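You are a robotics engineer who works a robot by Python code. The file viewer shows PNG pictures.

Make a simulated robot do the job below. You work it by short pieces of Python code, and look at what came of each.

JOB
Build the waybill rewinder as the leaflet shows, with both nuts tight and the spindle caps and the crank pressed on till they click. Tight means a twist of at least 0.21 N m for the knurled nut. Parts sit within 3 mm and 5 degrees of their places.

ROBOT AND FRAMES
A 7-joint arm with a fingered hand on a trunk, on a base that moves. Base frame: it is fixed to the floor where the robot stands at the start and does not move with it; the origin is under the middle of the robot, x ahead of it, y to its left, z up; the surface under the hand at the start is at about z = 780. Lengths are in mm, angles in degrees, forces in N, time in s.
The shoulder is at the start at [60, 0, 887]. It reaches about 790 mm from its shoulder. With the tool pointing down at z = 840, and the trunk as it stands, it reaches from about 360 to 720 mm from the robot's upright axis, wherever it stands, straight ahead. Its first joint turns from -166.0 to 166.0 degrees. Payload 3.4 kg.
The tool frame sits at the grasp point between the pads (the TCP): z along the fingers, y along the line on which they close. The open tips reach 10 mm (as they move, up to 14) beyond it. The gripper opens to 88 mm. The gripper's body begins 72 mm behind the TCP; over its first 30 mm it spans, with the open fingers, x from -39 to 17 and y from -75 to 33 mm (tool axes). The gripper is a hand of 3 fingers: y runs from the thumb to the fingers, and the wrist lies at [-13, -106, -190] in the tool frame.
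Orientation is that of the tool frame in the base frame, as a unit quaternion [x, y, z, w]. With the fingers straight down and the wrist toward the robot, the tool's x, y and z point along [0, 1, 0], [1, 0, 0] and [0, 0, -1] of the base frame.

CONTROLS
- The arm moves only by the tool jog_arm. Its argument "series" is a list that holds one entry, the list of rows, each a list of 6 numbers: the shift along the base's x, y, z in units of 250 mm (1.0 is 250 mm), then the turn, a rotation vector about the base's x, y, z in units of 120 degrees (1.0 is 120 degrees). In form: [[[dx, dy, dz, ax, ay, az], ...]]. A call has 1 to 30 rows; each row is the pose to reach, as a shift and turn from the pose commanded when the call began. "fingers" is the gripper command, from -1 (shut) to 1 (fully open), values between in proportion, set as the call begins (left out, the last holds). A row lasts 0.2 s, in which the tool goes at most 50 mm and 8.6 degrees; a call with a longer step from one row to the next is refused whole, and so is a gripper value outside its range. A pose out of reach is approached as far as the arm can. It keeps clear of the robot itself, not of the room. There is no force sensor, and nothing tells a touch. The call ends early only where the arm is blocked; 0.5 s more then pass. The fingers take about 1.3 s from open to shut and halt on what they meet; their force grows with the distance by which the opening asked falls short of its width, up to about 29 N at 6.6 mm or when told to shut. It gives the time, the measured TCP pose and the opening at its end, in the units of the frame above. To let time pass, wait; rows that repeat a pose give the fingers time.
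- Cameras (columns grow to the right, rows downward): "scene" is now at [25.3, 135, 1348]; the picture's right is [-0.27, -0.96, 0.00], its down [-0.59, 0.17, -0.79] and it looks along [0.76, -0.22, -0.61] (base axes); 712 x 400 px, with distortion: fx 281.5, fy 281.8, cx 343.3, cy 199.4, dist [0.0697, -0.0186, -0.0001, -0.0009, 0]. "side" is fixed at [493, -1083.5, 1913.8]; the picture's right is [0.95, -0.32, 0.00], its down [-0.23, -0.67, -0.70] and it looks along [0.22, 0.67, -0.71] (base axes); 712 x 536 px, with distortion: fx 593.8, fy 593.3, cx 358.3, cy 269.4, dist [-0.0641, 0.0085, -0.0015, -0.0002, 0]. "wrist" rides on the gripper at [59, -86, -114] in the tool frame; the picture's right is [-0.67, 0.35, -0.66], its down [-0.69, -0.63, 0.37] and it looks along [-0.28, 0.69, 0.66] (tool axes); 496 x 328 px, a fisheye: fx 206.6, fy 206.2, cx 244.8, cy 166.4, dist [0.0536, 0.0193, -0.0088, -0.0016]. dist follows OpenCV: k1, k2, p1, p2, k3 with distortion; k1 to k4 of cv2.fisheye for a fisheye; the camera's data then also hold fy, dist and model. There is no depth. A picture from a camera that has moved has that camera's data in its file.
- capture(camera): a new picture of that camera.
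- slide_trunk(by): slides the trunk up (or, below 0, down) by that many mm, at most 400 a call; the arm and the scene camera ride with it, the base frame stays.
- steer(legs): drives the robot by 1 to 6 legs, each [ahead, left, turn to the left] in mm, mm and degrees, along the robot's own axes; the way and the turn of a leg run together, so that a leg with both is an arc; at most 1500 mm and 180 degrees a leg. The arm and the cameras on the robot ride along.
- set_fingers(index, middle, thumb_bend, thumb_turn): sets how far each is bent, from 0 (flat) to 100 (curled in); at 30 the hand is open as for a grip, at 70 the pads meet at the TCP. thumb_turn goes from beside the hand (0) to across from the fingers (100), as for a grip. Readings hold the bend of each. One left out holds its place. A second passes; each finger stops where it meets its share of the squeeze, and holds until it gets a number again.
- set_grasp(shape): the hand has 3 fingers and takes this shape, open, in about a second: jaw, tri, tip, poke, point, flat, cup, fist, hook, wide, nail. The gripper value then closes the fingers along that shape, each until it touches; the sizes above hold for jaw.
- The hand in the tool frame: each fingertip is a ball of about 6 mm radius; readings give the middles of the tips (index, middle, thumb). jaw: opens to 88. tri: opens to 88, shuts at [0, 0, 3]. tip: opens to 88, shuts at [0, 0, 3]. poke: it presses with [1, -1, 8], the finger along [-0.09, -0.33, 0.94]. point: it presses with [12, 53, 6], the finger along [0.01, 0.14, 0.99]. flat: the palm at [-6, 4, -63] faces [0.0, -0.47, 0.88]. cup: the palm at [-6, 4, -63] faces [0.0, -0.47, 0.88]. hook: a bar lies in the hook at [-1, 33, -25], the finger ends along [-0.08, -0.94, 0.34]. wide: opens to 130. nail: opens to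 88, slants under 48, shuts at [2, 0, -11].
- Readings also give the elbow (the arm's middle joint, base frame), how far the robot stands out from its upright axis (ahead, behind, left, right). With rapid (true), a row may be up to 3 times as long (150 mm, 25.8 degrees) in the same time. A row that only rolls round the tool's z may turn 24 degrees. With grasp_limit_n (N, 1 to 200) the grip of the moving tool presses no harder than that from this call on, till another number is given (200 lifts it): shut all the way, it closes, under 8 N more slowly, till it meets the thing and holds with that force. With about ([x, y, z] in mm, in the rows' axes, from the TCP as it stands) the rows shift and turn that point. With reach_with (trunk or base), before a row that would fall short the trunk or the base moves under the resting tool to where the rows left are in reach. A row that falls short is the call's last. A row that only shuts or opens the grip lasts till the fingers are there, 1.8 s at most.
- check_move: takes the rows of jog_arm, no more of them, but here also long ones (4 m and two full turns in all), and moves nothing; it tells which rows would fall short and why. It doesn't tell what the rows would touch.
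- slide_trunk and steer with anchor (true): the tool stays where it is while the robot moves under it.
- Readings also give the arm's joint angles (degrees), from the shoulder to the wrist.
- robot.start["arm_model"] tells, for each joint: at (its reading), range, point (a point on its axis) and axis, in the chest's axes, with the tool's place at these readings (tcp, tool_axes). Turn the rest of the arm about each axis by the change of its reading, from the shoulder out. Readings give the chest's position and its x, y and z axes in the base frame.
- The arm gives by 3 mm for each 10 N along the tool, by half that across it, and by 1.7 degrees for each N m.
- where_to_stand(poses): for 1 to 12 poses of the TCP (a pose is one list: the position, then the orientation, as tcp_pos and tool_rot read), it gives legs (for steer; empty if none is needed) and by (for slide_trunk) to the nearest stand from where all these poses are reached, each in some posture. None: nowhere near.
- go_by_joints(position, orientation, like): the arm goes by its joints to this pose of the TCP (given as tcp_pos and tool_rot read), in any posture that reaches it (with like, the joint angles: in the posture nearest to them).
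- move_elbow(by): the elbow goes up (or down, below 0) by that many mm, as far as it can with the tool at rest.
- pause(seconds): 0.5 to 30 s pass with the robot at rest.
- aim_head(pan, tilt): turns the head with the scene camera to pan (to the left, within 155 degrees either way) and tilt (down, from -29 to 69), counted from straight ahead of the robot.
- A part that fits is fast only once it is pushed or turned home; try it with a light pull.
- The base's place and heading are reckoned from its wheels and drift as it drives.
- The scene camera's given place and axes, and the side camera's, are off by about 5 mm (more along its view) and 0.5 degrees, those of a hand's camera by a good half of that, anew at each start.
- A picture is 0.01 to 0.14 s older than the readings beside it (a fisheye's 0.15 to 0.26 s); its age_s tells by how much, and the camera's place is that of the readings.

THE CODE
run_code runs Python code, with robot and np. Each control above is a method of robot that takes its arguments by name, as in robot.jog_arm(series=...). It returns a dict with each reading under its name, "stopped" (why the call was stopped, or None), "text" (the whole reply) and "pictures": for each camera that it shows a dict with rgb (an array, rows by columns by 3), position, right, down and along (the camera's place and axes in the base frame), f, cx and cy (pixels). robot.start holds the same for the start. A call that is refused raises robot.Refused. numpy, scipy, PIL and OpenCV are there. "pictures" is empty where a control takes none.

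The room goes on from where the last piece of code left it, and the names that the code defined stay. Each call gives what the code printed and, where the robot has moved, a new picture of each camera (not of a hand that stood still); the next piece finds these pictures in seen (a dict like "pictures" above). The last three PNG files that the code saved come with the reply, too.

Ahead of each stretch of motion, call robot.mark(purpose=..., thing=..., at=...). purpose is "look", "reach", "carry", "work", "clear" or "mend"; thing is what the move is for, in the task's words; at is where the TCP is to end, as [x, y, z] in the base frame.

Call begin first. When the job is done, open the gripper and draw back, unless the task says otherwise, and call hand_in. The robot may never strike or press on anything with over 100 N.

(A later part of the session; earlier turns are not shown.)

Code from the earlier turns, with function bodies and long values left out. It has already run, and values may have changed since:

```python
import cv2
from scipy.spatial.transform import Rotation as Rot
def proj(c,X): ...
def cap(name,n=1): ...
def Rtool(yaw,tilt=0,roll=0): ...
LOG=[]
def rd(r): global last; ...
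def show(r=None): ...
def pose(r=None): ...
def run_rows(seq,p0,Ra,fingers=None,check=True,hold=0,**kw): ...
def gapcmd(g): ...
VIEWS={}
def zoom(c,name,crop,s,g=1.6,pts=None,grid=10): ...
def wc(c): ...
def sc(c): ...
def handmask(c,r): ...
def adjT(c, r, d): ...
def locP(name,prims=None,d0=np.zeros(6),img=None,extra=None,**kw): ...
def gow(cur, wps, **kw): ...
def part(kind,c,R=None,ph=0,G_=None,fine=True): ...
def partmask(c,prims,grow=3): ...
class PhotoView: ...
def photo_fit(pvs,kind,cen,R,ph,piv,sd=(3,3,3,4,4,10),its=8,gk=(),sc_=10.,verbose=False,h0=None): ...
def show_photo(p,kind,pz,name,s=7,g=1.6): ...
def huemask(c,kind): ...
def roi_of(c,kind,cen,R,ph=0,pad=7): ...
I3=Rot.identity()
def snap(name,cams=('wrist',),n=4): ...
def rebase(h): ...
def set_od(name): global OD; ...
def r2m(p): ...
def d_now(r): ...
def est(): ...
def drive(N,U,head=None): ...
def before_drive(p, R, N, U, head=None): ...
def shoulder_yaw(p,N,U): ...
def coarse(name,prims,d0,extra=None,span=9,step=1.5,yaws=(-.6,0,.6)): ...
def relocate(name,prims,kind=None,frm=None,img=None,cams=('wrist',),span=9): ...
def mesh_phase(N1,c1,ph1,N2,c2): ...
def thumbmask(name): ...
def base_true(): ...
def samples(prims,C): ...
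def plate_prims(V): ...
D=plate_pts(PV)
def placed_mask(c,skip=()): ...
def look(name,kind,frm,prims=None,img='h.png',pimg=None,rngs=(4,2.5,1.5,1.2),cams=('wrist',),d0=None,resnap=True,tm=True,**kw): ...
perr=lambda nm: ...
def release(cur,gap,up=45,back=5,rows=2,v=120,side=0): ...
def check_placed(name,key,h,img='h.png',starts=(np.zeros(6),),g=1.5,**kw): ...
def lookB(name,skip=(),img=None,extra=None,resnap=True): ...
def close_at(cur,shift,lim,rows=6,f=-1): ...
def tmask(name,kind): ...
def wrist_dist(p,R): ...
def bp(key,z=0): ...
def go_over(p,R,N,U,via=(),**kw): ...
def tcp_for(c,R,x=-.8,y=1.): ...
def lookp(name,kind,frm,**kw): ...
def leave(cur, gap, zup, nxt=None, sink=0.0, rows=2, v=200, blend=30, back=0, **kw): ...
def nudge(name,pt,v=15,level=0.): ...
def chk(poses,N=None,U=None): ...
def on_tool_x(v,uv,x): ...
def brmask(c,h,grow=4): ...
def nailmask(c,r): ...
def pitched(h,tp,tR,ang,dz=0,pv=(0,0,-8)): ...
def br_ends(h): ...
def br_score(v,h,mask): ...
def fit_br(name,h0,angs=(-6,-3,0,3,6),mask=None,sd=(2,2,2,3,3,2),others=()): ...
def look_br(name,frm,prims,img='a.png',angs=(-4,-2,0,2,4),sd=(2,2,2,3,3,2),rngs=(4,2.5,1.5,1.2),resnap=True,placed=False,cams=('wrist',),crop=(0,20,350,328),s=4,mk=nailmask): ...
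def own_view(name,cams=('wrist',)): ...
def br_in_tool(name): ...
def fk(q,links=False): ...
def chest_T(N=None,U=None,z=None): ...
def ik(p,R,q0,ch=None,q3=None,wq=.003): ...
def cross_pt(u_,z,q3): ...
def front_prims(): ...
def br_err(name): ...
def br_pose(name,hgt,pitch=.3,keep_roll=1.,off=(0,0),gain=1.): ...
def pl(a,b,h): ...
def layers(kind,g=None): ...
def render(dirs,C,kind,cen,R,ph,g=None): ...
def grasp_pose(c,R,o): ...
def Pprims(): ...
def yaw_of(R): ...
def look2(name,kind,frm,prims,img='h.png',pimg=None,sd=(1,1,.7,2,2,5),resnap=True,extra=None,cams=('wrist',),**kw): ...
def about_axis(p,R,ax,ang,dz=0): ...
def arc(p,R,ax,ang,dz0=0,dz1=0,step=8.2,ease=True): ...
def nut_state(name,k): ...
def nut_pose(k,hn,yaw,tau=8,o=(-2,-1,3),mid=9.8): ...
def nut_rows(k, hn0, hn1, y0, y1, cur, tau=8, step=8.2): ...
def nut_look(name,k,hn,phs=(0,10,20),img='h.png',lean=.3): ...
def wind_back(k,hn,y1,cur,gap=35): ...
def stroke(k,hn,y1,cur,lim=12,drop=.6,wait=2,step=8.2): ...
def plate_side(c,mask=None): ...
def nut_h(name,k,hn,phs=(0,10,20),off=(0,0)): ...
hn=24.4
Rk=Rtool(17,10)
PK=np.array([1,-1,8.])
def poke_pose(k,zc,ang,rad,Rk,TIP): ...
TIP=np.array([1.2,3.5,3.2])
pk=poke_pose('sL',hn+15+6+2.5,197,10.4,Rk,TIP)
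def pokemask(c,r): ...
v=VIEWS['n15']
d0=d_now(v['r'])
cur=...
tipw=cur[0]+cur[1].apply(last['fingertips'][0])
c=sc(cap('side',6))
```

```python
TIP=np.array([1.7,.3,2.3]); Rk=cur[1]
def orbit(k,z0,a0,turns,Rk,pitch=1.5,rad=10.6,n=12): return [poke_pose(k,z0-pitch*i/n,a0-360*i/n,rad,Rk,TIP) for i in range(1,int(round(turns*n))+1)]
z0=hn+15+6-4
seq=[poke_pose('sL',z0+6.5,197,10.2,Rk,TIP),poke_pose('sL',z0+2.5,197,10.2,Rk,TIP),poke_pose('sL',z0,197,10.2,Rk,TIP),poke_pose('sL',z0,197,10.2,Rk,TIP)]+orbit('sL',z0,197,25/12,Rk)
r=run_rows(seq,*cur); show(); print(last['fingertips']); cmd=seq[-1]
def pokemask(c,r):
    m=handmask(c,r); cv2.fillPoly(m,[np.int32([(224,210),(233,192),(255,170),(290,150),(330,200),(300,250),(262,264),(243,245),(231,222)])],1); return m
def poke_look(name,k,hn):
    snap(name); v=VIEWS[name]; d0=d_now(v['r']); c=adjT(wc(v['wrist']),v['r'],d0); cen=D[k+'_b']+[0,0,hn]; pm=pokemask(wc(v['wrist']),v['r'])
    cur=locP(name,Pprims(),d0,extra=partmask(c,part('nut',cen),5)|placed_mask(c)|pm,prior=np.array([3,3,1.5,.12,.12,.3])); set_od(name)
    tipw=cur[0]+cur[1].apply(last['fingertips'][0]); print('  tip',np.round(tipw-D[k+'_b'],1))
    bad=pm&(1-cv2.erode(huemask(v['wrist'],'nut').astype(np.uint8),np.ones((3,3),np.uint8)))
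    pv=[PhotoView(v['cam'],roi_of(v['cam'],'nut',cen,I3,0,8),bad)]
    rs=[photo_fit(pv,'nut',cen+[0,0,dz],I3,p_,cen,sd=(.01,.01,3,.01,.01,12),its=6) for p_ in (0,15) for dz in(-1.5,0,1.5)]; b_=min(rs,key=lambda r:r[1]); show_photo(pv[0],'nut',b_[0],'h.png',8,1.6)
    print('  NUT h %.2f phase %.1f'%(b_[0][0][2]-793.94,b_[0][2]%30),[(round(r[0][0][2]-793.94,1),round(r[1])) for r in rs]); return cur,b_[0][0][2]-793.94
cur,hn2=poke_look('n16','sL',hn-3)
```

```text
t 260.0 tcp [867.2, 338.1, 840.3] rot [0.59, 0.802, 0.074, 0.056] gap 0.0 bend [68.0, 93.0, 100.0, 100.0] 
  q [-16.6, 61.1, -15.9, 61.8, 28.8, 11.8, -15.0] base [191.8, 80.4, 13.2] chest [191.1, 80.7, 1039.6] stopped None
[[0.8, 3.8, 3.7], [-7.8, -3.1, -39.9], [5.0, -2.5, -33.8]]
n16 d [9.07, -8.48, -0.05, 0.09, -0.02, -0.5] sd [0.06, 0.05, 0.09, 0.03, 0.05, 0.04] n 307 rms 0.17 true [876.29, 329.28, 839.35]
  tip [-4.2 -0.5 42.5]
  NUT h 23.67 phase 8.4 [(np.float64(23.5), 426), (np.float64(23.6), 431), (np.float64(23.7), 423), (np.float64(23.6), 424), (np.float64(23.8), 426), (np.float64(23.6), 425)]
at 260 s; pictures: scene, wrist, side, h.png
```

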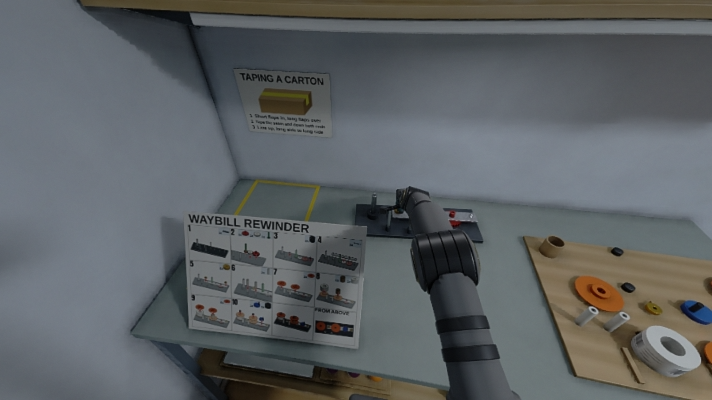

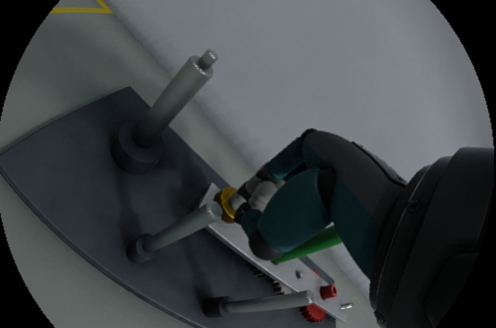

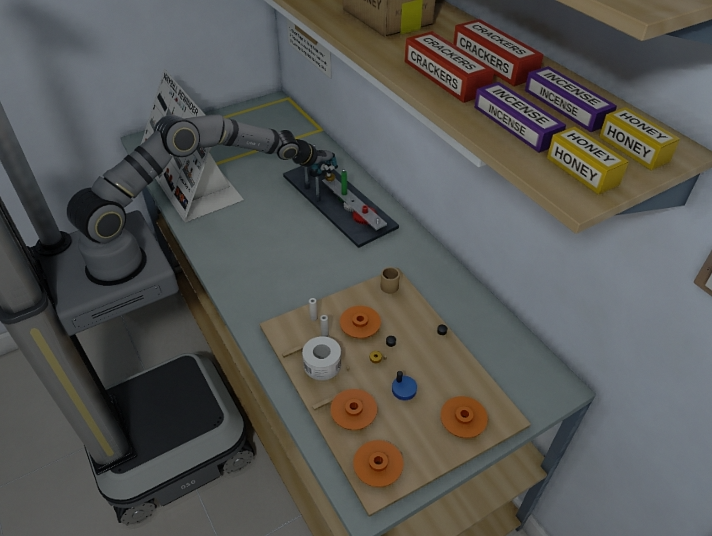

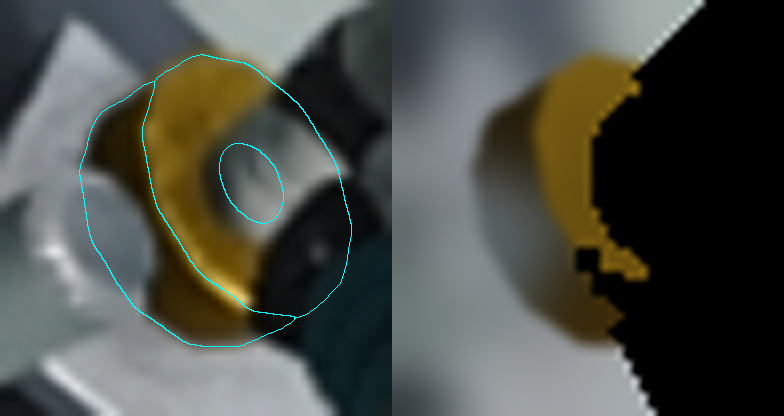

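```python
hn=23.7; zc=hn+10
seq=[poke_pose('sL',44,180,8,Rk,TIP),poke_pose('sL',49,185,11,Rk,TIP),poke_pose('sL',48.5,192,19,Rk,TIP),poke_pose('sL',43,197,23,Rk,TIP),poke_pose('sL',zc+1.5,197,23,Rk,TIP),poke_pose('sL',zc,197,19,Rk,TIP)]+orbit('sL',zc,197,2,Rk,pitch=1.2,rad=13.8)
r=run_rows(seq,*cmd); show(); print(last['fingertips']); cmd=seq[-1]
cur,hn2=poke_look('n17','sL',hn-2)
zoom(VIEWS['n17']['cam'],'a.png',(180,150,330,280),7,1.8);
```

```text
t 266.6 tcp [861.6, 333.0, 826.6] rot [0.589, 0.803, 0.071, 0.053] gap 0.0 bend [73.0, 93.0, 100.0, 100.0] 
  q [-16.2, 60.9, -15.5, 64.4, 34.8, 10.2, -21.4] base [191.6, 80.6, 13.3] chest [191.3, 80.5, 1039.9] stopped None
[[3.0, -5.6, 0.7], [-7.8, -3.1, -39.9], [5.0, -2.5, -33.8]]
n17 d [8.9, -12.2, -0.46, 0.11, -0.03, -0.6] sd [0.06, 0.05, 0.09, 0.03, 0.05, 0.04] n 297 rms 0.21 true [870.42, 320.4, 826.21]
  tip [-20.1 -10.1  30.6]
  NUT h 21.91 phase 17.0 [(np.float64(22.0), 267), (np.float64(22.0), 265), (np.float64(22.0), 267), (np.float64(21.9), 265), (np.float64(21.9), 264), (np.float64(21.9), 265)]
at 267 s; pictures: scene, wrist, side, h.png, a.png
```

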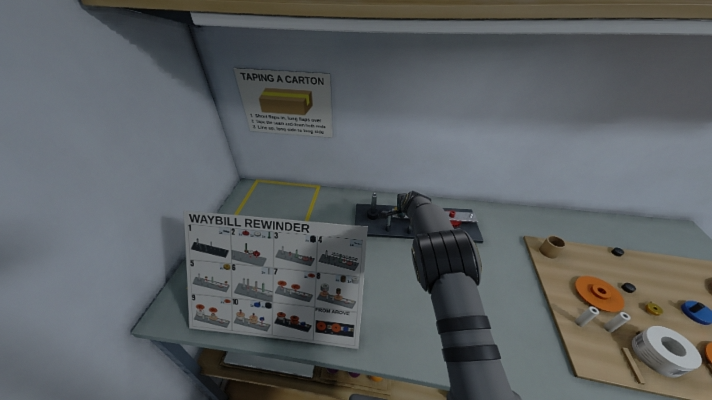

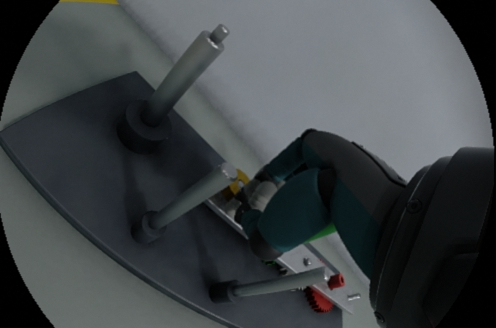

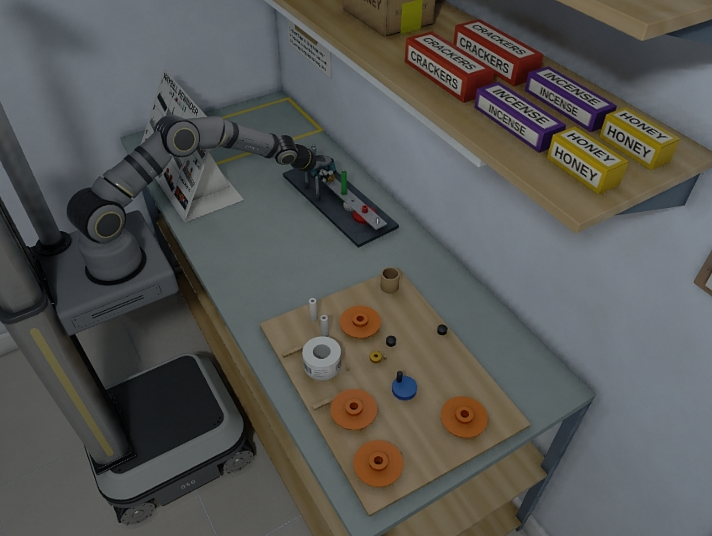

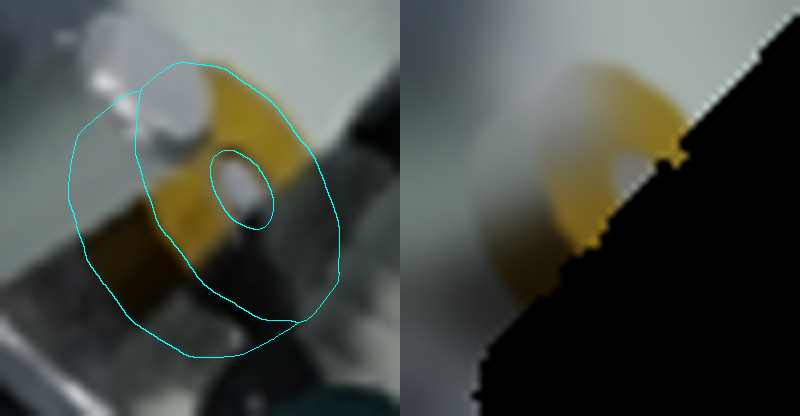

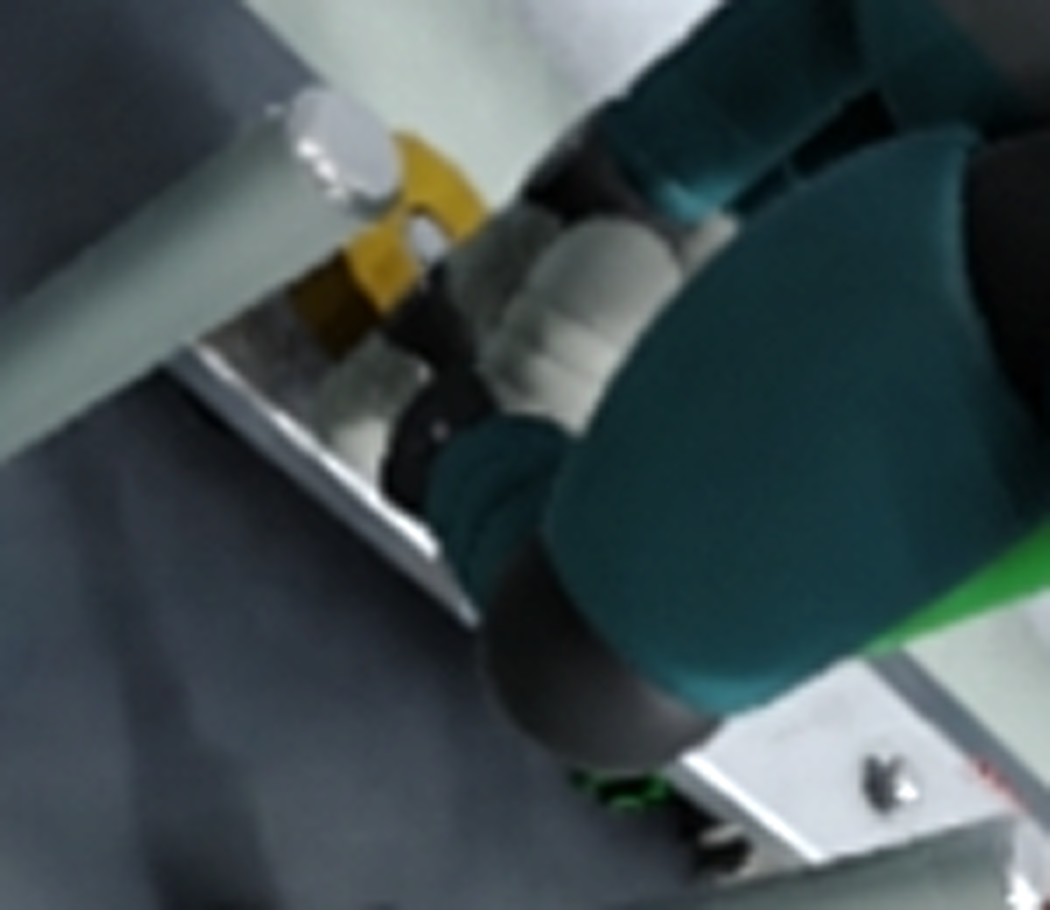

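```python
import inspect
robot.mark(purpose='work',thing='first knurled nut',at=[float(x) for x in cmd[0]])
seq=orbit('sL',31.5,197,2,Rk,pitch=.9,rad=13.8)
r=run_rows(seq,*cmd); cmd=seq[-1]; show(r)
cur,hn3=poke_look('n18','sL',20.6)
```

```text
t 272.0 tcp [861.6, 334.3, 823.9] rot [0.589, 0.803, 0.071, 0.053] gap 0.0 bend [74.0, 93.0, 100.0, 100.0] 
  q [-16.3, 61.3, -15.5, 64.1, 35.0, 10.1, -21.4] base [191.6, 80.7, 13.3] chest [191.5, 80.9, 1039.9] stopped None
n18 d [8.42, -12.37, -0.49, 0.06, -0.03, -0.61] sd [0.06, 0.05, 0.08, 0.03, 0.05, 0.04] n 302 rms 0.22 true [870.21, 322.63, 824.11]
  tip [-21.   -8.6  29.9]
  NUT h 20.29 phase 12.2 [(np.float64(20.3), 260), (np.float64(20.5), 260), (np.float64(20.4), 261), (np.float64(20.3), 260), (np.float64(20.4), 260), (np.float64(20.5), 260)]
at 272 s; pictures: scene, wrist, side, h.png
```

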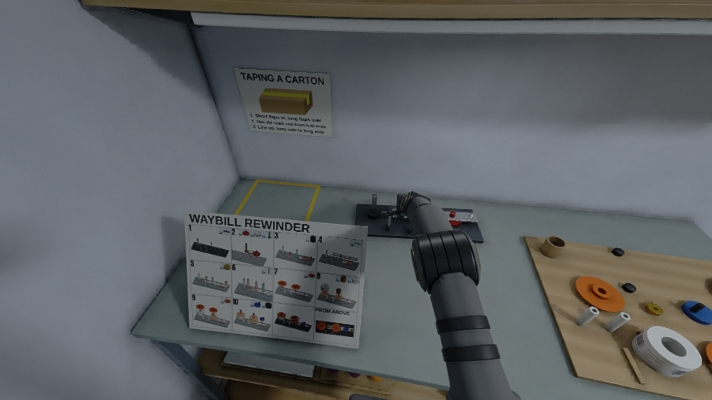

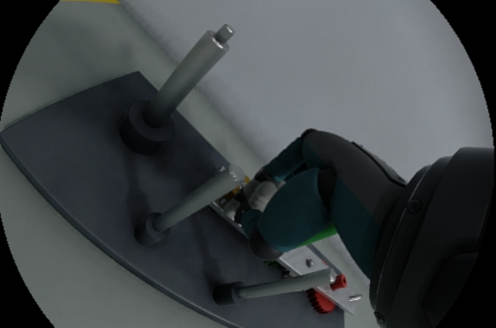

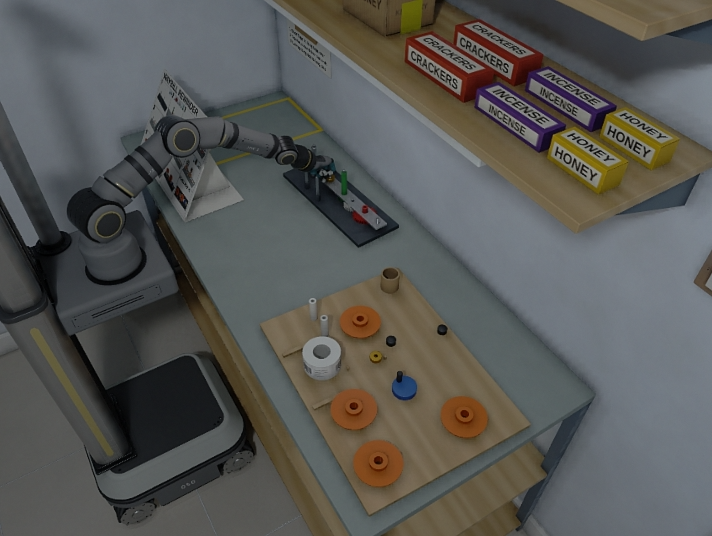

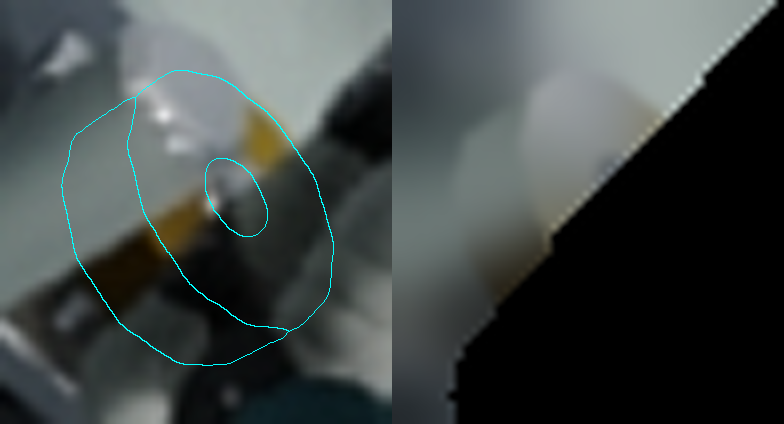

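```python
from PIL import Image
im=seen['wrist']['rgb']; Image.fromarray(im[150:260,190:320]).resize((1040,880),Image.BICUBIC).save('a.png')
s=cap('side',8); im=s['rgb']; Image.fromarray(np.clip(im[135:215,275:375]*1.6,0,255).astype(np.uint8)).resize((1000,800),Image.BICUBIC).save('b.png')
print(last['fingertips'])
```

```text
[[2.4, -6.2, -0.8], [-7.8, -3.1, -39.9], [5.0, -2.5, -33.8]]
at 272 s; pictures: a.png, b.png
```

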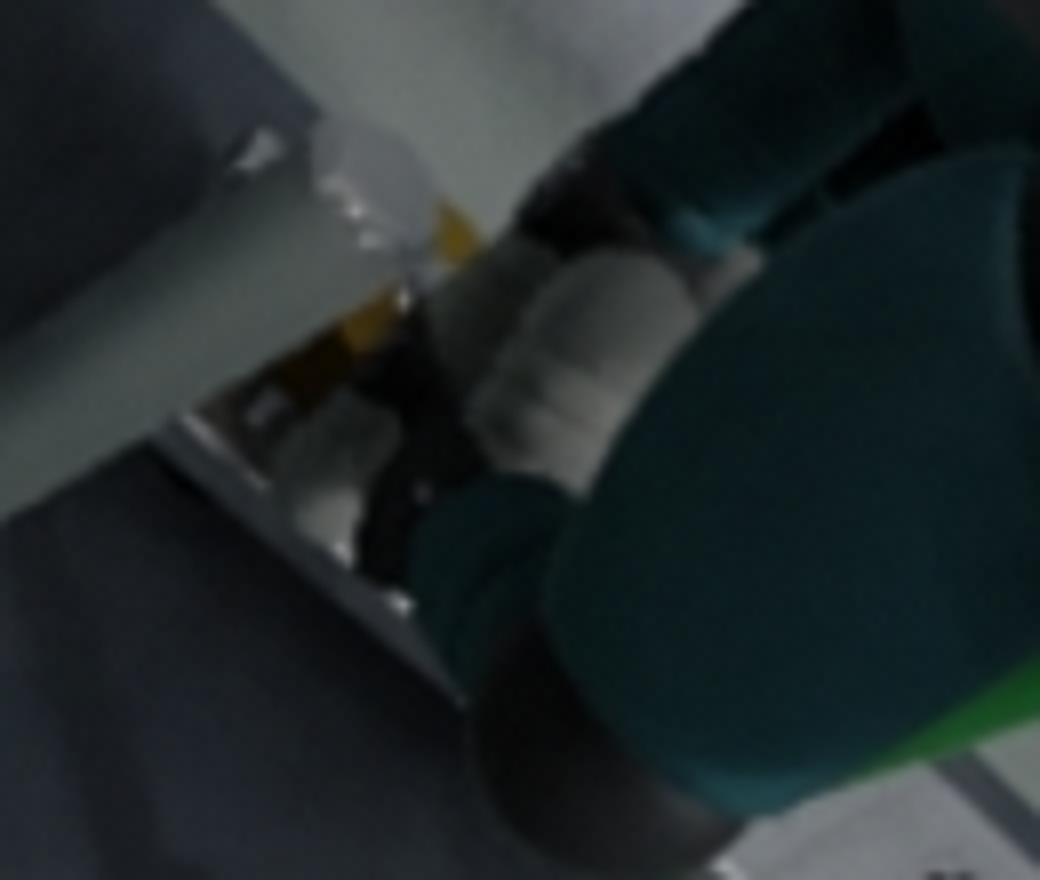

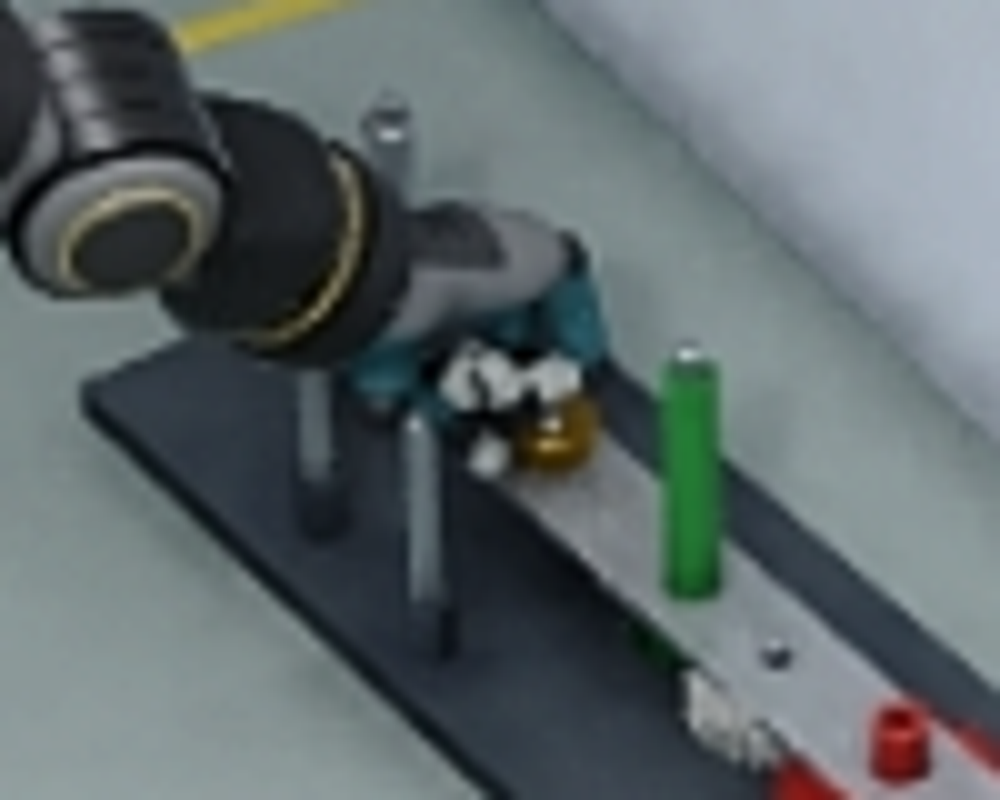

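```python
g=nut_pose('sL',20.3,17,10); top=g[0]+[0,0,30]
robot.mark(purpose='reach',thing='first knurled nut',at=[float(x) for x in nut_pose('sL',20.3,49)[0]])
p1=poke_pose('sL',33,197,22,Rk,TIP)[0]; p2=poke_pose('sL',52,197,21,Rk,TIP)[0]
r=gow(cmd,[(p1,None,60),(p2,None,100),(top,None,100)],blend=8)
r=rd(robot.set_grasp(shape='jaw')); show(r)
cmd=(top,Rk)
cur,hn3,ph3=nut_look('n19','sL',20.4); print(cur[0]-top,last['fingertips'])
```

```text
rows 5 t 273.6 tcp [875.8, 342.2, 855.9] moved-asked [ 1.  -0.   0.7] gap 0.0 q [-18.6, 62.4, -21.4, 56.9, 33.9, 17.5, -15.9]
t 274.5 tcp [875.8, 342.2, 855.8] rot [0.588, 0.804, 0.07, 0.052] gap 78.9 bend [33.0, 35.0, 35.0, 98.0] 
  q [-18.6, 62.4, -21.3, 57.0, 33.9, 17.4, -16.0] base [191.8, 80.5, 13.2] chest [192.4, 81.2, 1039.3] stopped None
n19 d [9.0, -10.31, -0.82, 0.01, -0.03, -0.62] sd [0.07, 0.05, 0.1, 0.04, 0.04, 0.04] n 279 rms 0.18 true [884.66, 332.86, 855.76]
  NUT off [-0.2 -0. ] h 19.76 phase 8.6 costs [(np.float64(9.3), 470), (np.float64(8.6), 469), (np.float64(11.1), 471)] | tool yaw 17.0 axis in tool [-1.  -6.1 31.7]
[ 0.3 -1.  -1.4] [[3.6, 45.0, 3.9], [-8.9, 45.3, 4.1], [0.2, -45.8, 2.1]]
at 276 s; pictures: scene, wrist, side, h.png
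```

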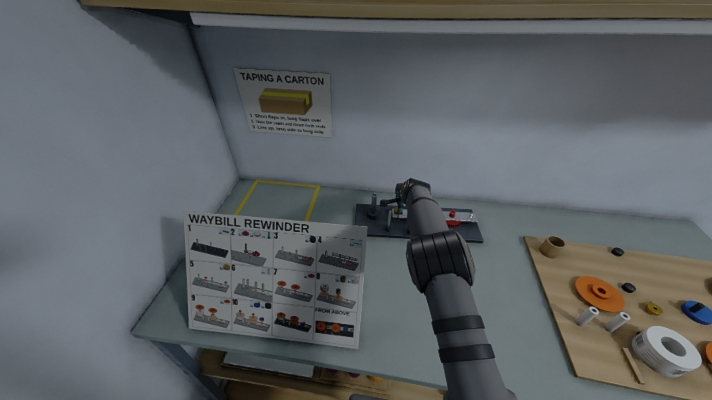

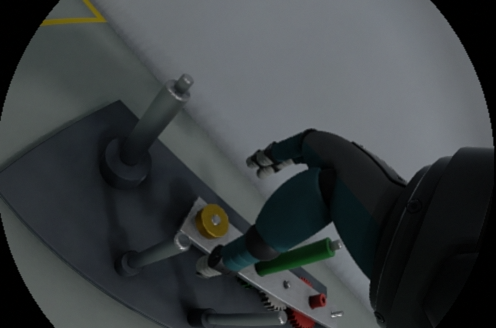

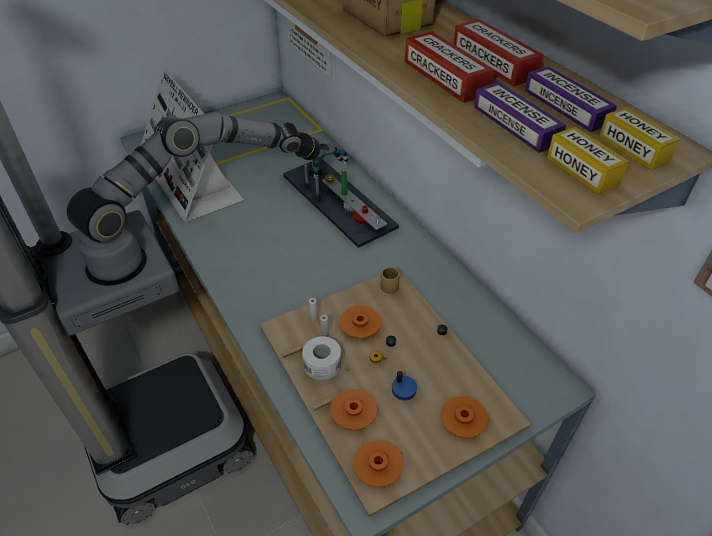

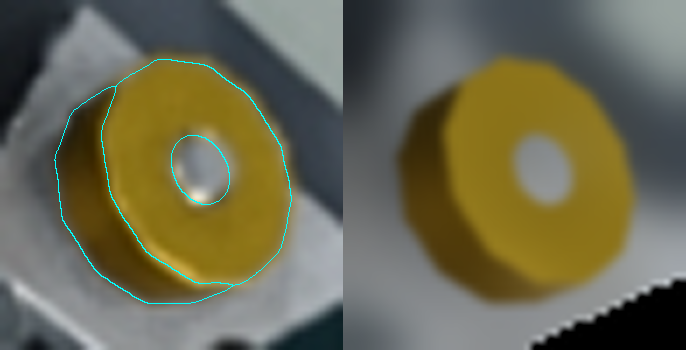

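```python
hn=19.9
g=nut_pose('sL',hn,49)
gm=nut_pose('sL',hn+14,38)
r=gow(cur,[(gm[0],gm[1]),(g[0],g[1],60)],fingers=gapcmd(36),hold=1,blend=8)
cur,h_,ph=nut_look('n20','sL',hn); print(cur[0]-g[0],last['fingertips'])
```

```text
rows 6 t 279.7 tcp [876.0, 343.2, 826.6] moved-asked [ 1.5  0.3 -0.2] gap 36.3 q [0.2, 77.0, 3.5, 31.4, 35.4, 39.2, -58.4]
n20 d [7.71, -9.03, 0.04, 0.09, -0.03, -1.45] sd [0.05, 0.06, 0.08, 0.04, 0.04, 0.04] n 228 rms 0.22 true [883.28, 333.21, 826.91]
  NUT off [-0.1 -0. ] h 19.57 phase 6.5 costs [(np.float64(2.2), 331), (np.float64(6.5), 328), (np.float64(25.7), 335)] | tool yaw 48.4 axis in tool [-1.9 -0.7  3.5]
[-0.1 -0.3  0.2] [[4.5, 24.1, 3.1], [-8.8, 24.3, 3.0], [0.0, -23.9, 1.8]]
at 280 s; pictures: scene, wrist, side, h.png
```

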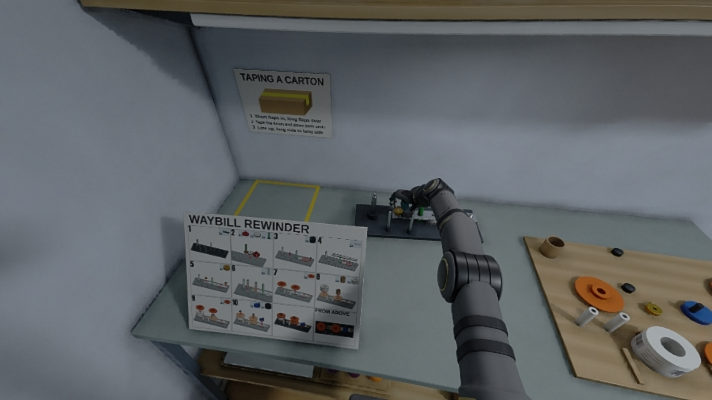

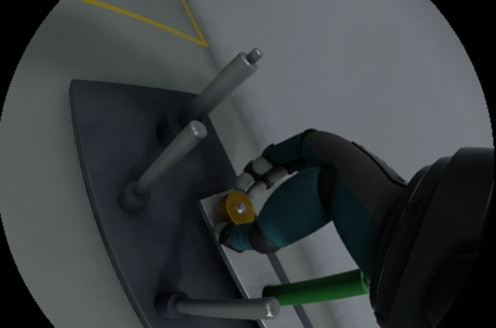

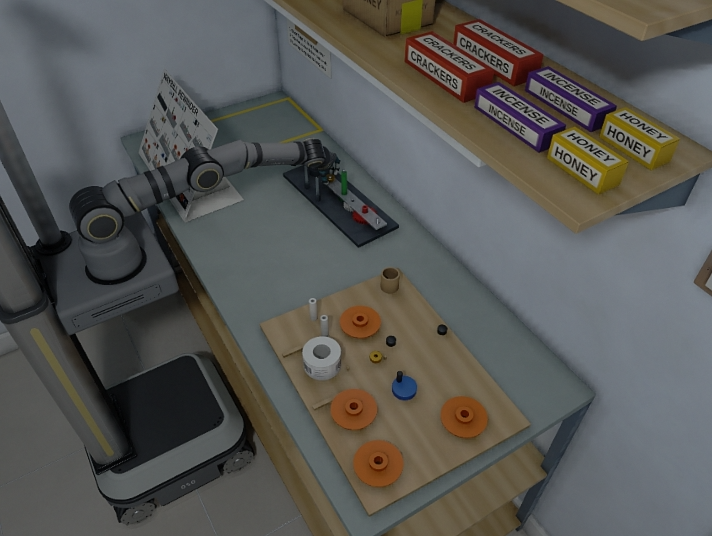

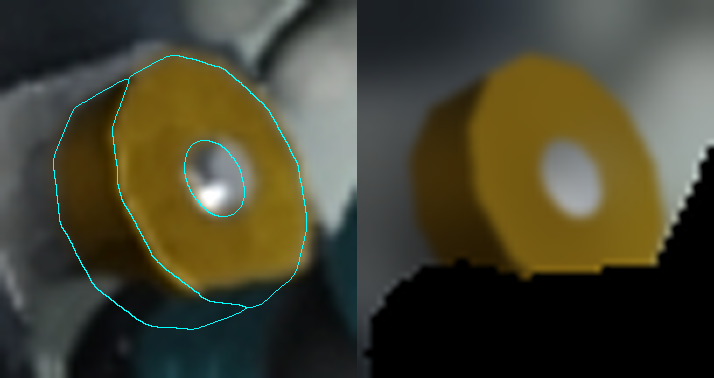

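```python
robot.mark(purpose='work',thing='first knurled nut',at=[float(x) for x in nut_pose('sL',hn,4)[0]])
pA,RA=pose(); y_start=yaw_of(cur[1])
cmd=stroke('sL',hn,4,cur,lim=200,drop=0.1,wait=4,step=6)
pB,RB=pose(); print('turned',np.degrees((RB*RA.inv()).as_rotvec()),'asked',np.degrees((cmd[1]*cur[1].inv()).as_rotvec()))
cur,h_,ph=nut_look('n21','sL',hn); print(cur[0]-cmd[0],last['fingertips'],last['finger_gap'])
```

```text
t 282.6 tcp [875.8, 347.2, 826.8] rot [0.668, 0.741, 0.053, 0.046] gap 17.9 bend [64.0, 60.0, 60.0, 100.0] 
  q [-27.9, 72.3, -39.0, 50.9, 34.3, 22.6, 8.2] base [191.8, 80.5, 13.3] chest [192.0, 82.5, 1041.2] stopped None
[[3.0, 14.5, 3.2], [-10.0, 16.7, 2.9], [-4.0, -17.4, 2.2]]
turned [  0.6  -0.1 -43.9] asked [  0.4  -0.2 -44.3]
n21 d [9.36, -8.52, -1.17, 0.12, -0.02, -0.39] sd [0.05, 0.05, 0.08, 0.03, 0.04, 0.04] n 292 rms 0.23 true [883.79, 336.85, 826.47]
  NUT off [0. 0.] h 19.28 phase 3.3 costs [(np.float64(3.3), 448), (np.float64(6.1), 448), (np.float64(13.5), 452)] | tool yaw 5.5 axis in tool [-5.1 -0.2  3.4]
[-1.2  3.  -0.2] [[3.0, 14.5, 3.2], [-10.0, 16.7, 2.9], [-4.0, -17.4, 2.2]] 17.9
at 283 s; pictures: scene, wrist, side, h.png
```

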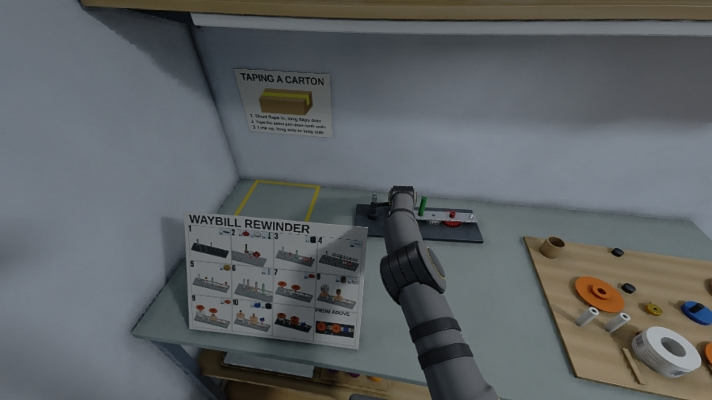

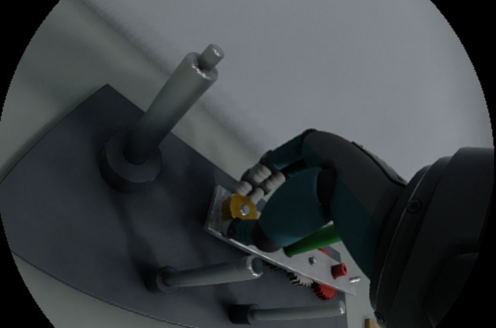

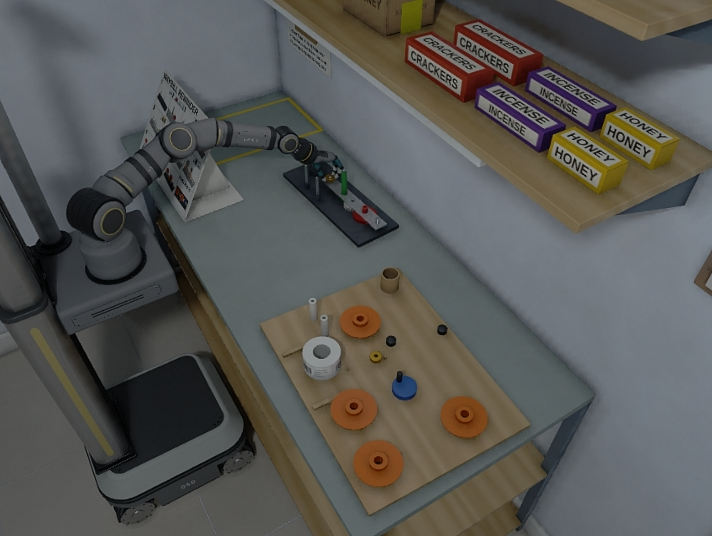

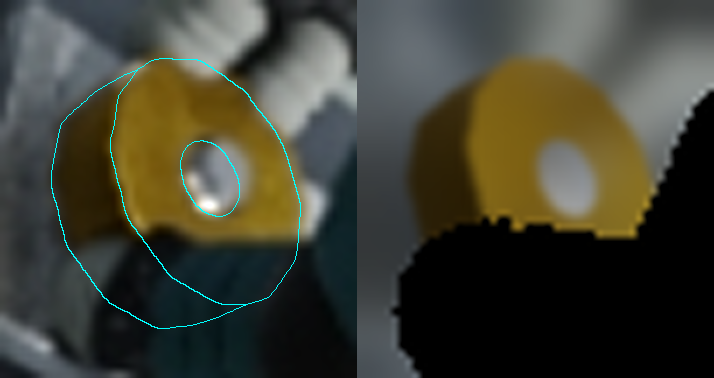

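```python
print(VIEWS['n21'].keys())
def polar_nut(cam,rgb,cen,z,r0=9,r1=19,na=720,nr=100):
    a=np.radians(np.arange(na)*360/na); rr=np.linspace(r0,r1,nr)
    P=np.stack([cen[0]+rr[:,None]*np.cos(a),cen[1]+rr[:,None]*np.sin(a),np.full((nr,na),cen[2]+z)],-1)
    uv=proj(cam,P.reshape(-1,3)).reshape(nr,na,2).astype(np.float32)
    return cv2.remap(rgb.astype(np.float32),uv[...,0],uv[...,1],cv2.INTER_CUBIC)
cs=[robot.capture(camera='wrist')['pictures']['wrist']['rgb'].astype(np.float32) for _ in range(24)]
VIEWS['n21']['avg']=np.mean(cs,0)
out=[]
for nm,hh in (('n19',19.76),('n20',19.57),('n21',19.3)):
    v=VIEWS[nm]; rgb=v.get('avg',v['wrist']['rgb'])
    p=polar_nut(v['cam'],rgb,D['sL_b']+[0,0,hh],15)
    out.append(np.clip(p*2.0,0,255).astype(np.uint8)[::-1])
im=np.vstack(out); im=cv2.resize(im,None,fx=2,fy=2.5,interpolation=cv2.INTER_CUBIC)
for k in range(12): cv2.line(im,(k*120,0),(k*120,12),(0,255,255),1)
Image.fromarray(im).save('a.png')
```

```text
dict_keys(['wrist', 'r', 'd', 'cam', 'true', 'held'])
at 283 s; pictures: a.png
```

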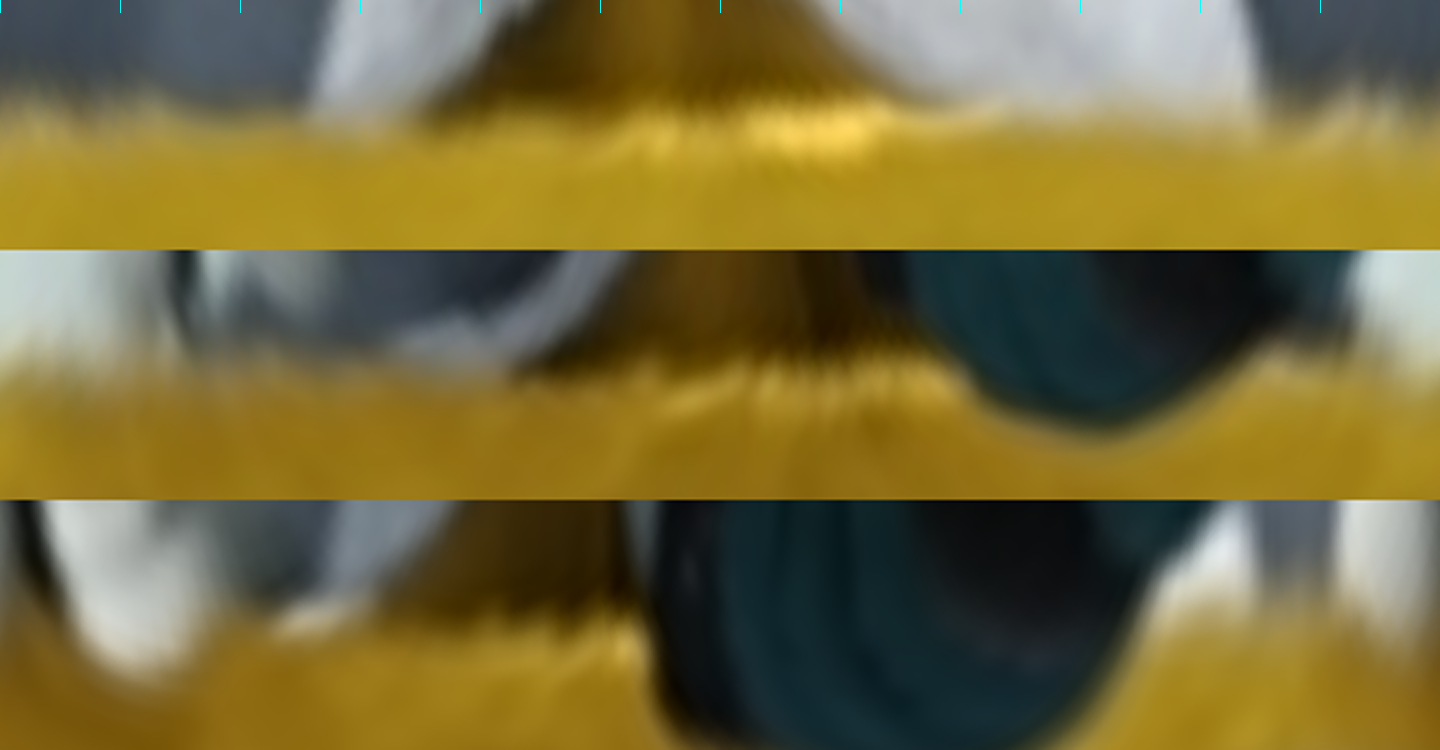

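```python
pA,RA=pose(); c0=cur
cmd=stroke('sL',hn,-17,cur,lim=200,drop=0.1,wait=0,step=6)
pB,RB=pose(); print('turned',np.degrees((RB*RA.inv()).as_rotvec()),'asked',np.degrees((cmd[1]*c0[1].inv()).as_rotvec()))
cur,h_,ph=nut_look('n22','sL',19.5); print(cur[0]-cmd[0],last['fingertips'],last['finger_gap'])
for r_ in LOG[-40:]:
    if 'fingertips' in r_: print(r_['t'],r_['finger_gap'],r_['fingertips'],round(yaw_of(Rot.from_quat(r_['tool_rot'])),1))
```

```text
t 284.2 tcp [879.2, 342.6, 827.9] rot [0.799, 0.597, 0.042, 0.054] gap 17.0 bend [63.0, 63.0, 60.0, 100.0] 
  q [-29.7, 85.9, -60.9, 30.8, 29.7, 44.1, 49.5] base [191.7, 80.5, 13.2] chest [191.6, 82.1, 1041.3] stopped None
[[3.0, 14.5, 3.2], [-8.8, 14.3, 3.0], [-4.1, -18.2, 2.1]]
turned [  0.    0.2 -22.4] asked [ -0.1  -0.  -22.5]
n22 d [9.14, -10.35, 0.2, -0.09, 0.17, -0.42] sd [0.06, 0.07, 0.08, 0.04, 0.05, 0.05] n 198 rms 0.38 true [885.7, 333.6, 827.06]
  NUT off [-0.1 -0. ] h 19.79 phase 28.7 costs [(np.float64(28.7), 481), (np.float64(8.1), 484), (np.float64(23.1), 482)] | tool yaw -17.0 axis in tool [-2.1 -1.1  3.4]
[0.  0.1 0.4] [[3.0, 14.5, 3.2], [-8.8, 14.3, 3.0], [-4.1, -18.2, 2.1]] 17.0
193.3 47.2 [[4.9, 30.4, 2.7], [-8.8, 29.9, 3.3], [-0.4, -31.0, 1.9]] -54.0
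194.1 47.2 [[4.9, 30.4, 2.7], [-8.8, 29.9, 3.3], [-0.4, -31.0, 1.9]] -54.0
195.5 34.7 [[5.0, 23.1, 3.5], [-10.1, 22.9, 2.1], [-0.5, -25.0, 3.0]] -54.0
196.5 35.2 [[3.5, 23.1, 3.3], [-10.1, 22.9, 2.1], [-0.1, -25.6, 2.9]] -54.0
202.9 35.3 [[3.5, 23.1, 3.3], [-10.1, 22.9, 2.1], [-1.4, -24.9, 1.2]] 18.0
204.5 34.7 [[6.2, 23.7, 2.5], [-10.1, 22.9, 2.1], [-1.4, -24.9, 1.2]] 18.0
205.9 34.4 [[6.2, 23.7, 2.5], [-10.1, 22.9, 2.1], [-0.1, -24.7, 3.1]] 16.2
206.7 34.4 [[6.2, 23.7, 2.5], [-10.1, 22.9, 2.1], [-0.1, -24.7, 3.1]] 16.4
208.0 34.4 [[6.2, 23.7, 2.5], [-10.1, 22.9, 2.1], [-0.1, -24.7, 3.1]] 17.5
210.2 34.4 [[6.2, 23.7, 2.5], [-10.1, 22.9, 2.1], [-0.1, -24.7, 3.1]] 17.0
211.7 34.4 [[4.5, 23.4, 2.9], [-9.3, 22.6, 2.7], [0.4, -24.7, 2.5]] 17.0
213.4 35.6 [[4.5, 23.4, 2.9], [-9.3, 22.6, 2.7], [0.4, -24.7, 2.5]] 17.1
215.2 46.1 [[5.7, 29.0, 2.7], [-8.9, 29.3, 3.2], [-0.8, -30.7, 2.2]] 17.1
218.3 4.8 [[4.9, 7.7, 4.0], [-10.6, 9.8, 2.7], [-0.2, -8.1, 2.5]] 9.8
221.0 5.4 [[4.5, 9.3, 3.7], [-9.5, 7.6, 3.6], [-0.2, -8.1, 2.5]] 9.8
224.0 35.7 [[5.7, 24.0, 3.4], [-9.1, 24.6, 2.7], [0.0, -25.2, 1.9]] -17.2
225.2 35.7 [[5.7, 24.0, 3.4], [-9.1, 24.6, 2.7], [-0.4, -24.7, 2.5]] -16.6
226.8 20.3 [[5.3, 13.1, 3.1], [-9.6, 14.5, 3.4], [0.4, -19.7, 2.8]] -16.6
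230.3 17.8 [[4.9, 12.9, 3.2], [-9.6, 14.5, 3.4], [-0.3, -19.7, 2.7]] 34.8
231.5 17.8 [[4.9, 12.9, 3.2], [-9.6, 14.5, 3.4], [-0.3, -19.7, 2.7]] 34.9
233.1 17.8 [[4.9, 12.9, 3.2], [-9.6, 14.5, 3.4], [-0.3, -19.7, 2.7]] 46.3
234.1 17.8 [[4.9, 12.9, 3.2], [-9.6, 14.5, 3.4], [1.6, -19.7, 3.1]] 46.6
235.1 17.7 [[4.9, 12.9, 3.2], [-9.6, 14.5, 3.4], [1.6, -19.7, 3.1]] 46.4
236.7 18.5 [[4.3, 13.3, 2.8], [-9.6, 14.5, 3.4], [1.3, -19.3, 2.2]] 46.4
237.6 19.3 [[5.1, 12.1, 3.7], [-9.6, 14.5, 3.4], [1.3, -19.3, 2.2]] 46.4
239.7 19.1 [[5.1, 12.1, 3.7], [-8.7, 14.8, 3.6], [-0.8, -18.6, 2.2]] -13.4
243.1 34.7 [[6.1, 24.4, 3.6], [-8.9, 23.5, 3.4], [0.3, -24.1, 1.9]] 49.4
246.0 20.9 [[6.0, 14.2, 3.1], [-9.7, 16.5, 2.9], [1.4, -18.4, 2.2]] -16.3
249.3 35.4 [[5.3, 23.3, 3.1], [-9.0, 24.5, 3.9], [-0.3, -24.9, 1.9]] 50.2
251.2 35.4 [[5.3, 23.3, 3.1], [-9.0, 24.5, 3.9], [-0.3, -24.9, 1.9]] 18.2
252.8 0.0 [[1.0, 4.9, 3.7], [-8.2, -2.0, -36.4], [10.8, 1.9, -31.4]] 18.2
253.7 0.0 [[2.0, -0.2, 2.1], [-7.8, -3.1, -39.9], [5.0, -2.5, -33.8]] 17.6
260.0 0.0 [[0.8, 3.8, 3.7], [-7.8, -3.1, -39.9], [5.0, -2.5, -33.8]] 17.3
266.6 0.0 [[3.0, -5.6, 0.7], [-7.8, -3.1, -39.9], [5.0, -2.5, -33.8]] 17.5
272.0 0.0 [[2.4, -6.2, -0.8], [-7.8, -3.1, -39.9], [5.0, -2.5, -33.8]] 17.5
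273.6 0.0 [[2.7, -1.9, 1.5], [-7.8, -3.1, -39.9], [5.0, -2.5, -33.8]] 17.7
274.5 78.9 [[3.6, 45.0, 3.9], [-8.9, 45.3, 4.1], [0.2, -45.8, 2.1]] 17.6
279.7 36.3 [[4.5, 24.1, 3.1], [-8.8, 24.3, 3.0], [0.0, -23.9, 1.8]] 49.9
282.6 17.9 [[3.0, 14.5, 3.2], [-10.0, 16.7, 2.9], [-4.0, -17.4, 2.2]] 5.9
284.2 17.0 [[3.0, 14.5, 3.2], [-8.8, 14.3, 3.0], [-4.1, -18.2, 2.1]] -16.5
at 284 s; pictures: scene, wrist, side, h.png
```

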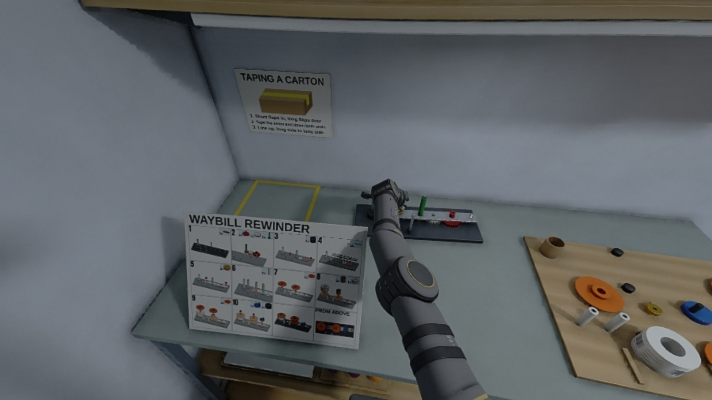

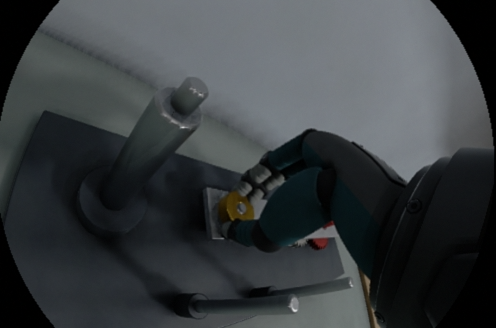

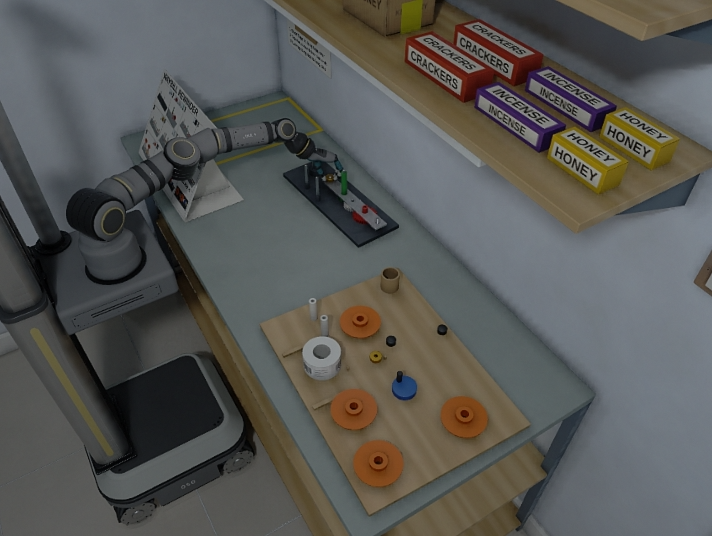

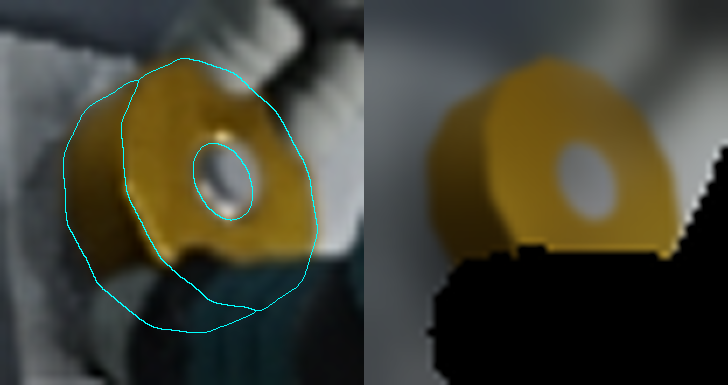

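```python
robot.mark(purpose='clear',thing='first knurled nut',at=[float(x) for x in cur[0]])
pA,RA=pose(); cA=cur; qA=last['joint angles']
r=run_rows([cur]*2,*cur,fingers=gapcmd(36)); show(r)
pB,RB=pose(); print('spring',np.degrees((RB*RA.inv()).as_rotvec()).round(2),pB-pA)
cur,h_,ph=nut_look('n23','sL',19.6); print(cur[0]-cA[0],np.degrees((cur[1]*cA[1].inv()).as_rotvec()).round(2),last['fingertips'],last['finger_gap'])
a,b=VIEWS['n22'],VIEWS['n23']
print('cam-based', np.degrees((Rot.from_quat(b['r']['tool_rot'])*Rot.from_quat(a['r']['tool_rot']).inv()).as_rotvec()).round(3).tolist(), (np.array(b['r']['tcp_pos'])-a['r']['tcp_pos']).round(2).tolist())
```

```text
t 286.0 tcp [877.9, 340.9, 826.6] rot [0.803, 0.592, 0.043, 0.055] gap 36.0 bend [53.0, 54.0, 53.0, 100.0] 
  q [-29.8, 86.0, -61.2, 30.9, 29.4, 44.4, 50.3] base [191.8, 80.5, 13.3] chest [190.9, 81.5, 1041.1] stopped None
spring [ 0.  -0.2 -0.7] [-1.3 -1.7 -1.3]
n23 d [8.98, -9.45, 0.5, -0.02, 0.17, -0.55] sd [0.06, 0.07, 0.08, 0.04, 0.05, 0.05] n 188 rms 0.4 true [886.12, 330.81, 826.91]
  NUT off [-0.1  0. ] h 19.94 phase 29.0 costs [(np.float64(29.0), 442), (np.float64(10.3), 450), (np.float64(24.7), 442)] | tool yaw -17.9 axis in tool [ 0.4 -2.2  2.9]
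[ 0.4 -2.8 -0.2] [-0.2 -0.1 -0.9] [[5.1, 23.6, 3.5], [-8.7, 23.7, 3.7], [-1.8, -25.9, 3.4]] 36.0
cam-based [-0.263, -0.114, -0.818] [0.58, -3.69, -0.45]
at 286 s; pictures: scene, wrist, side, h.png
```

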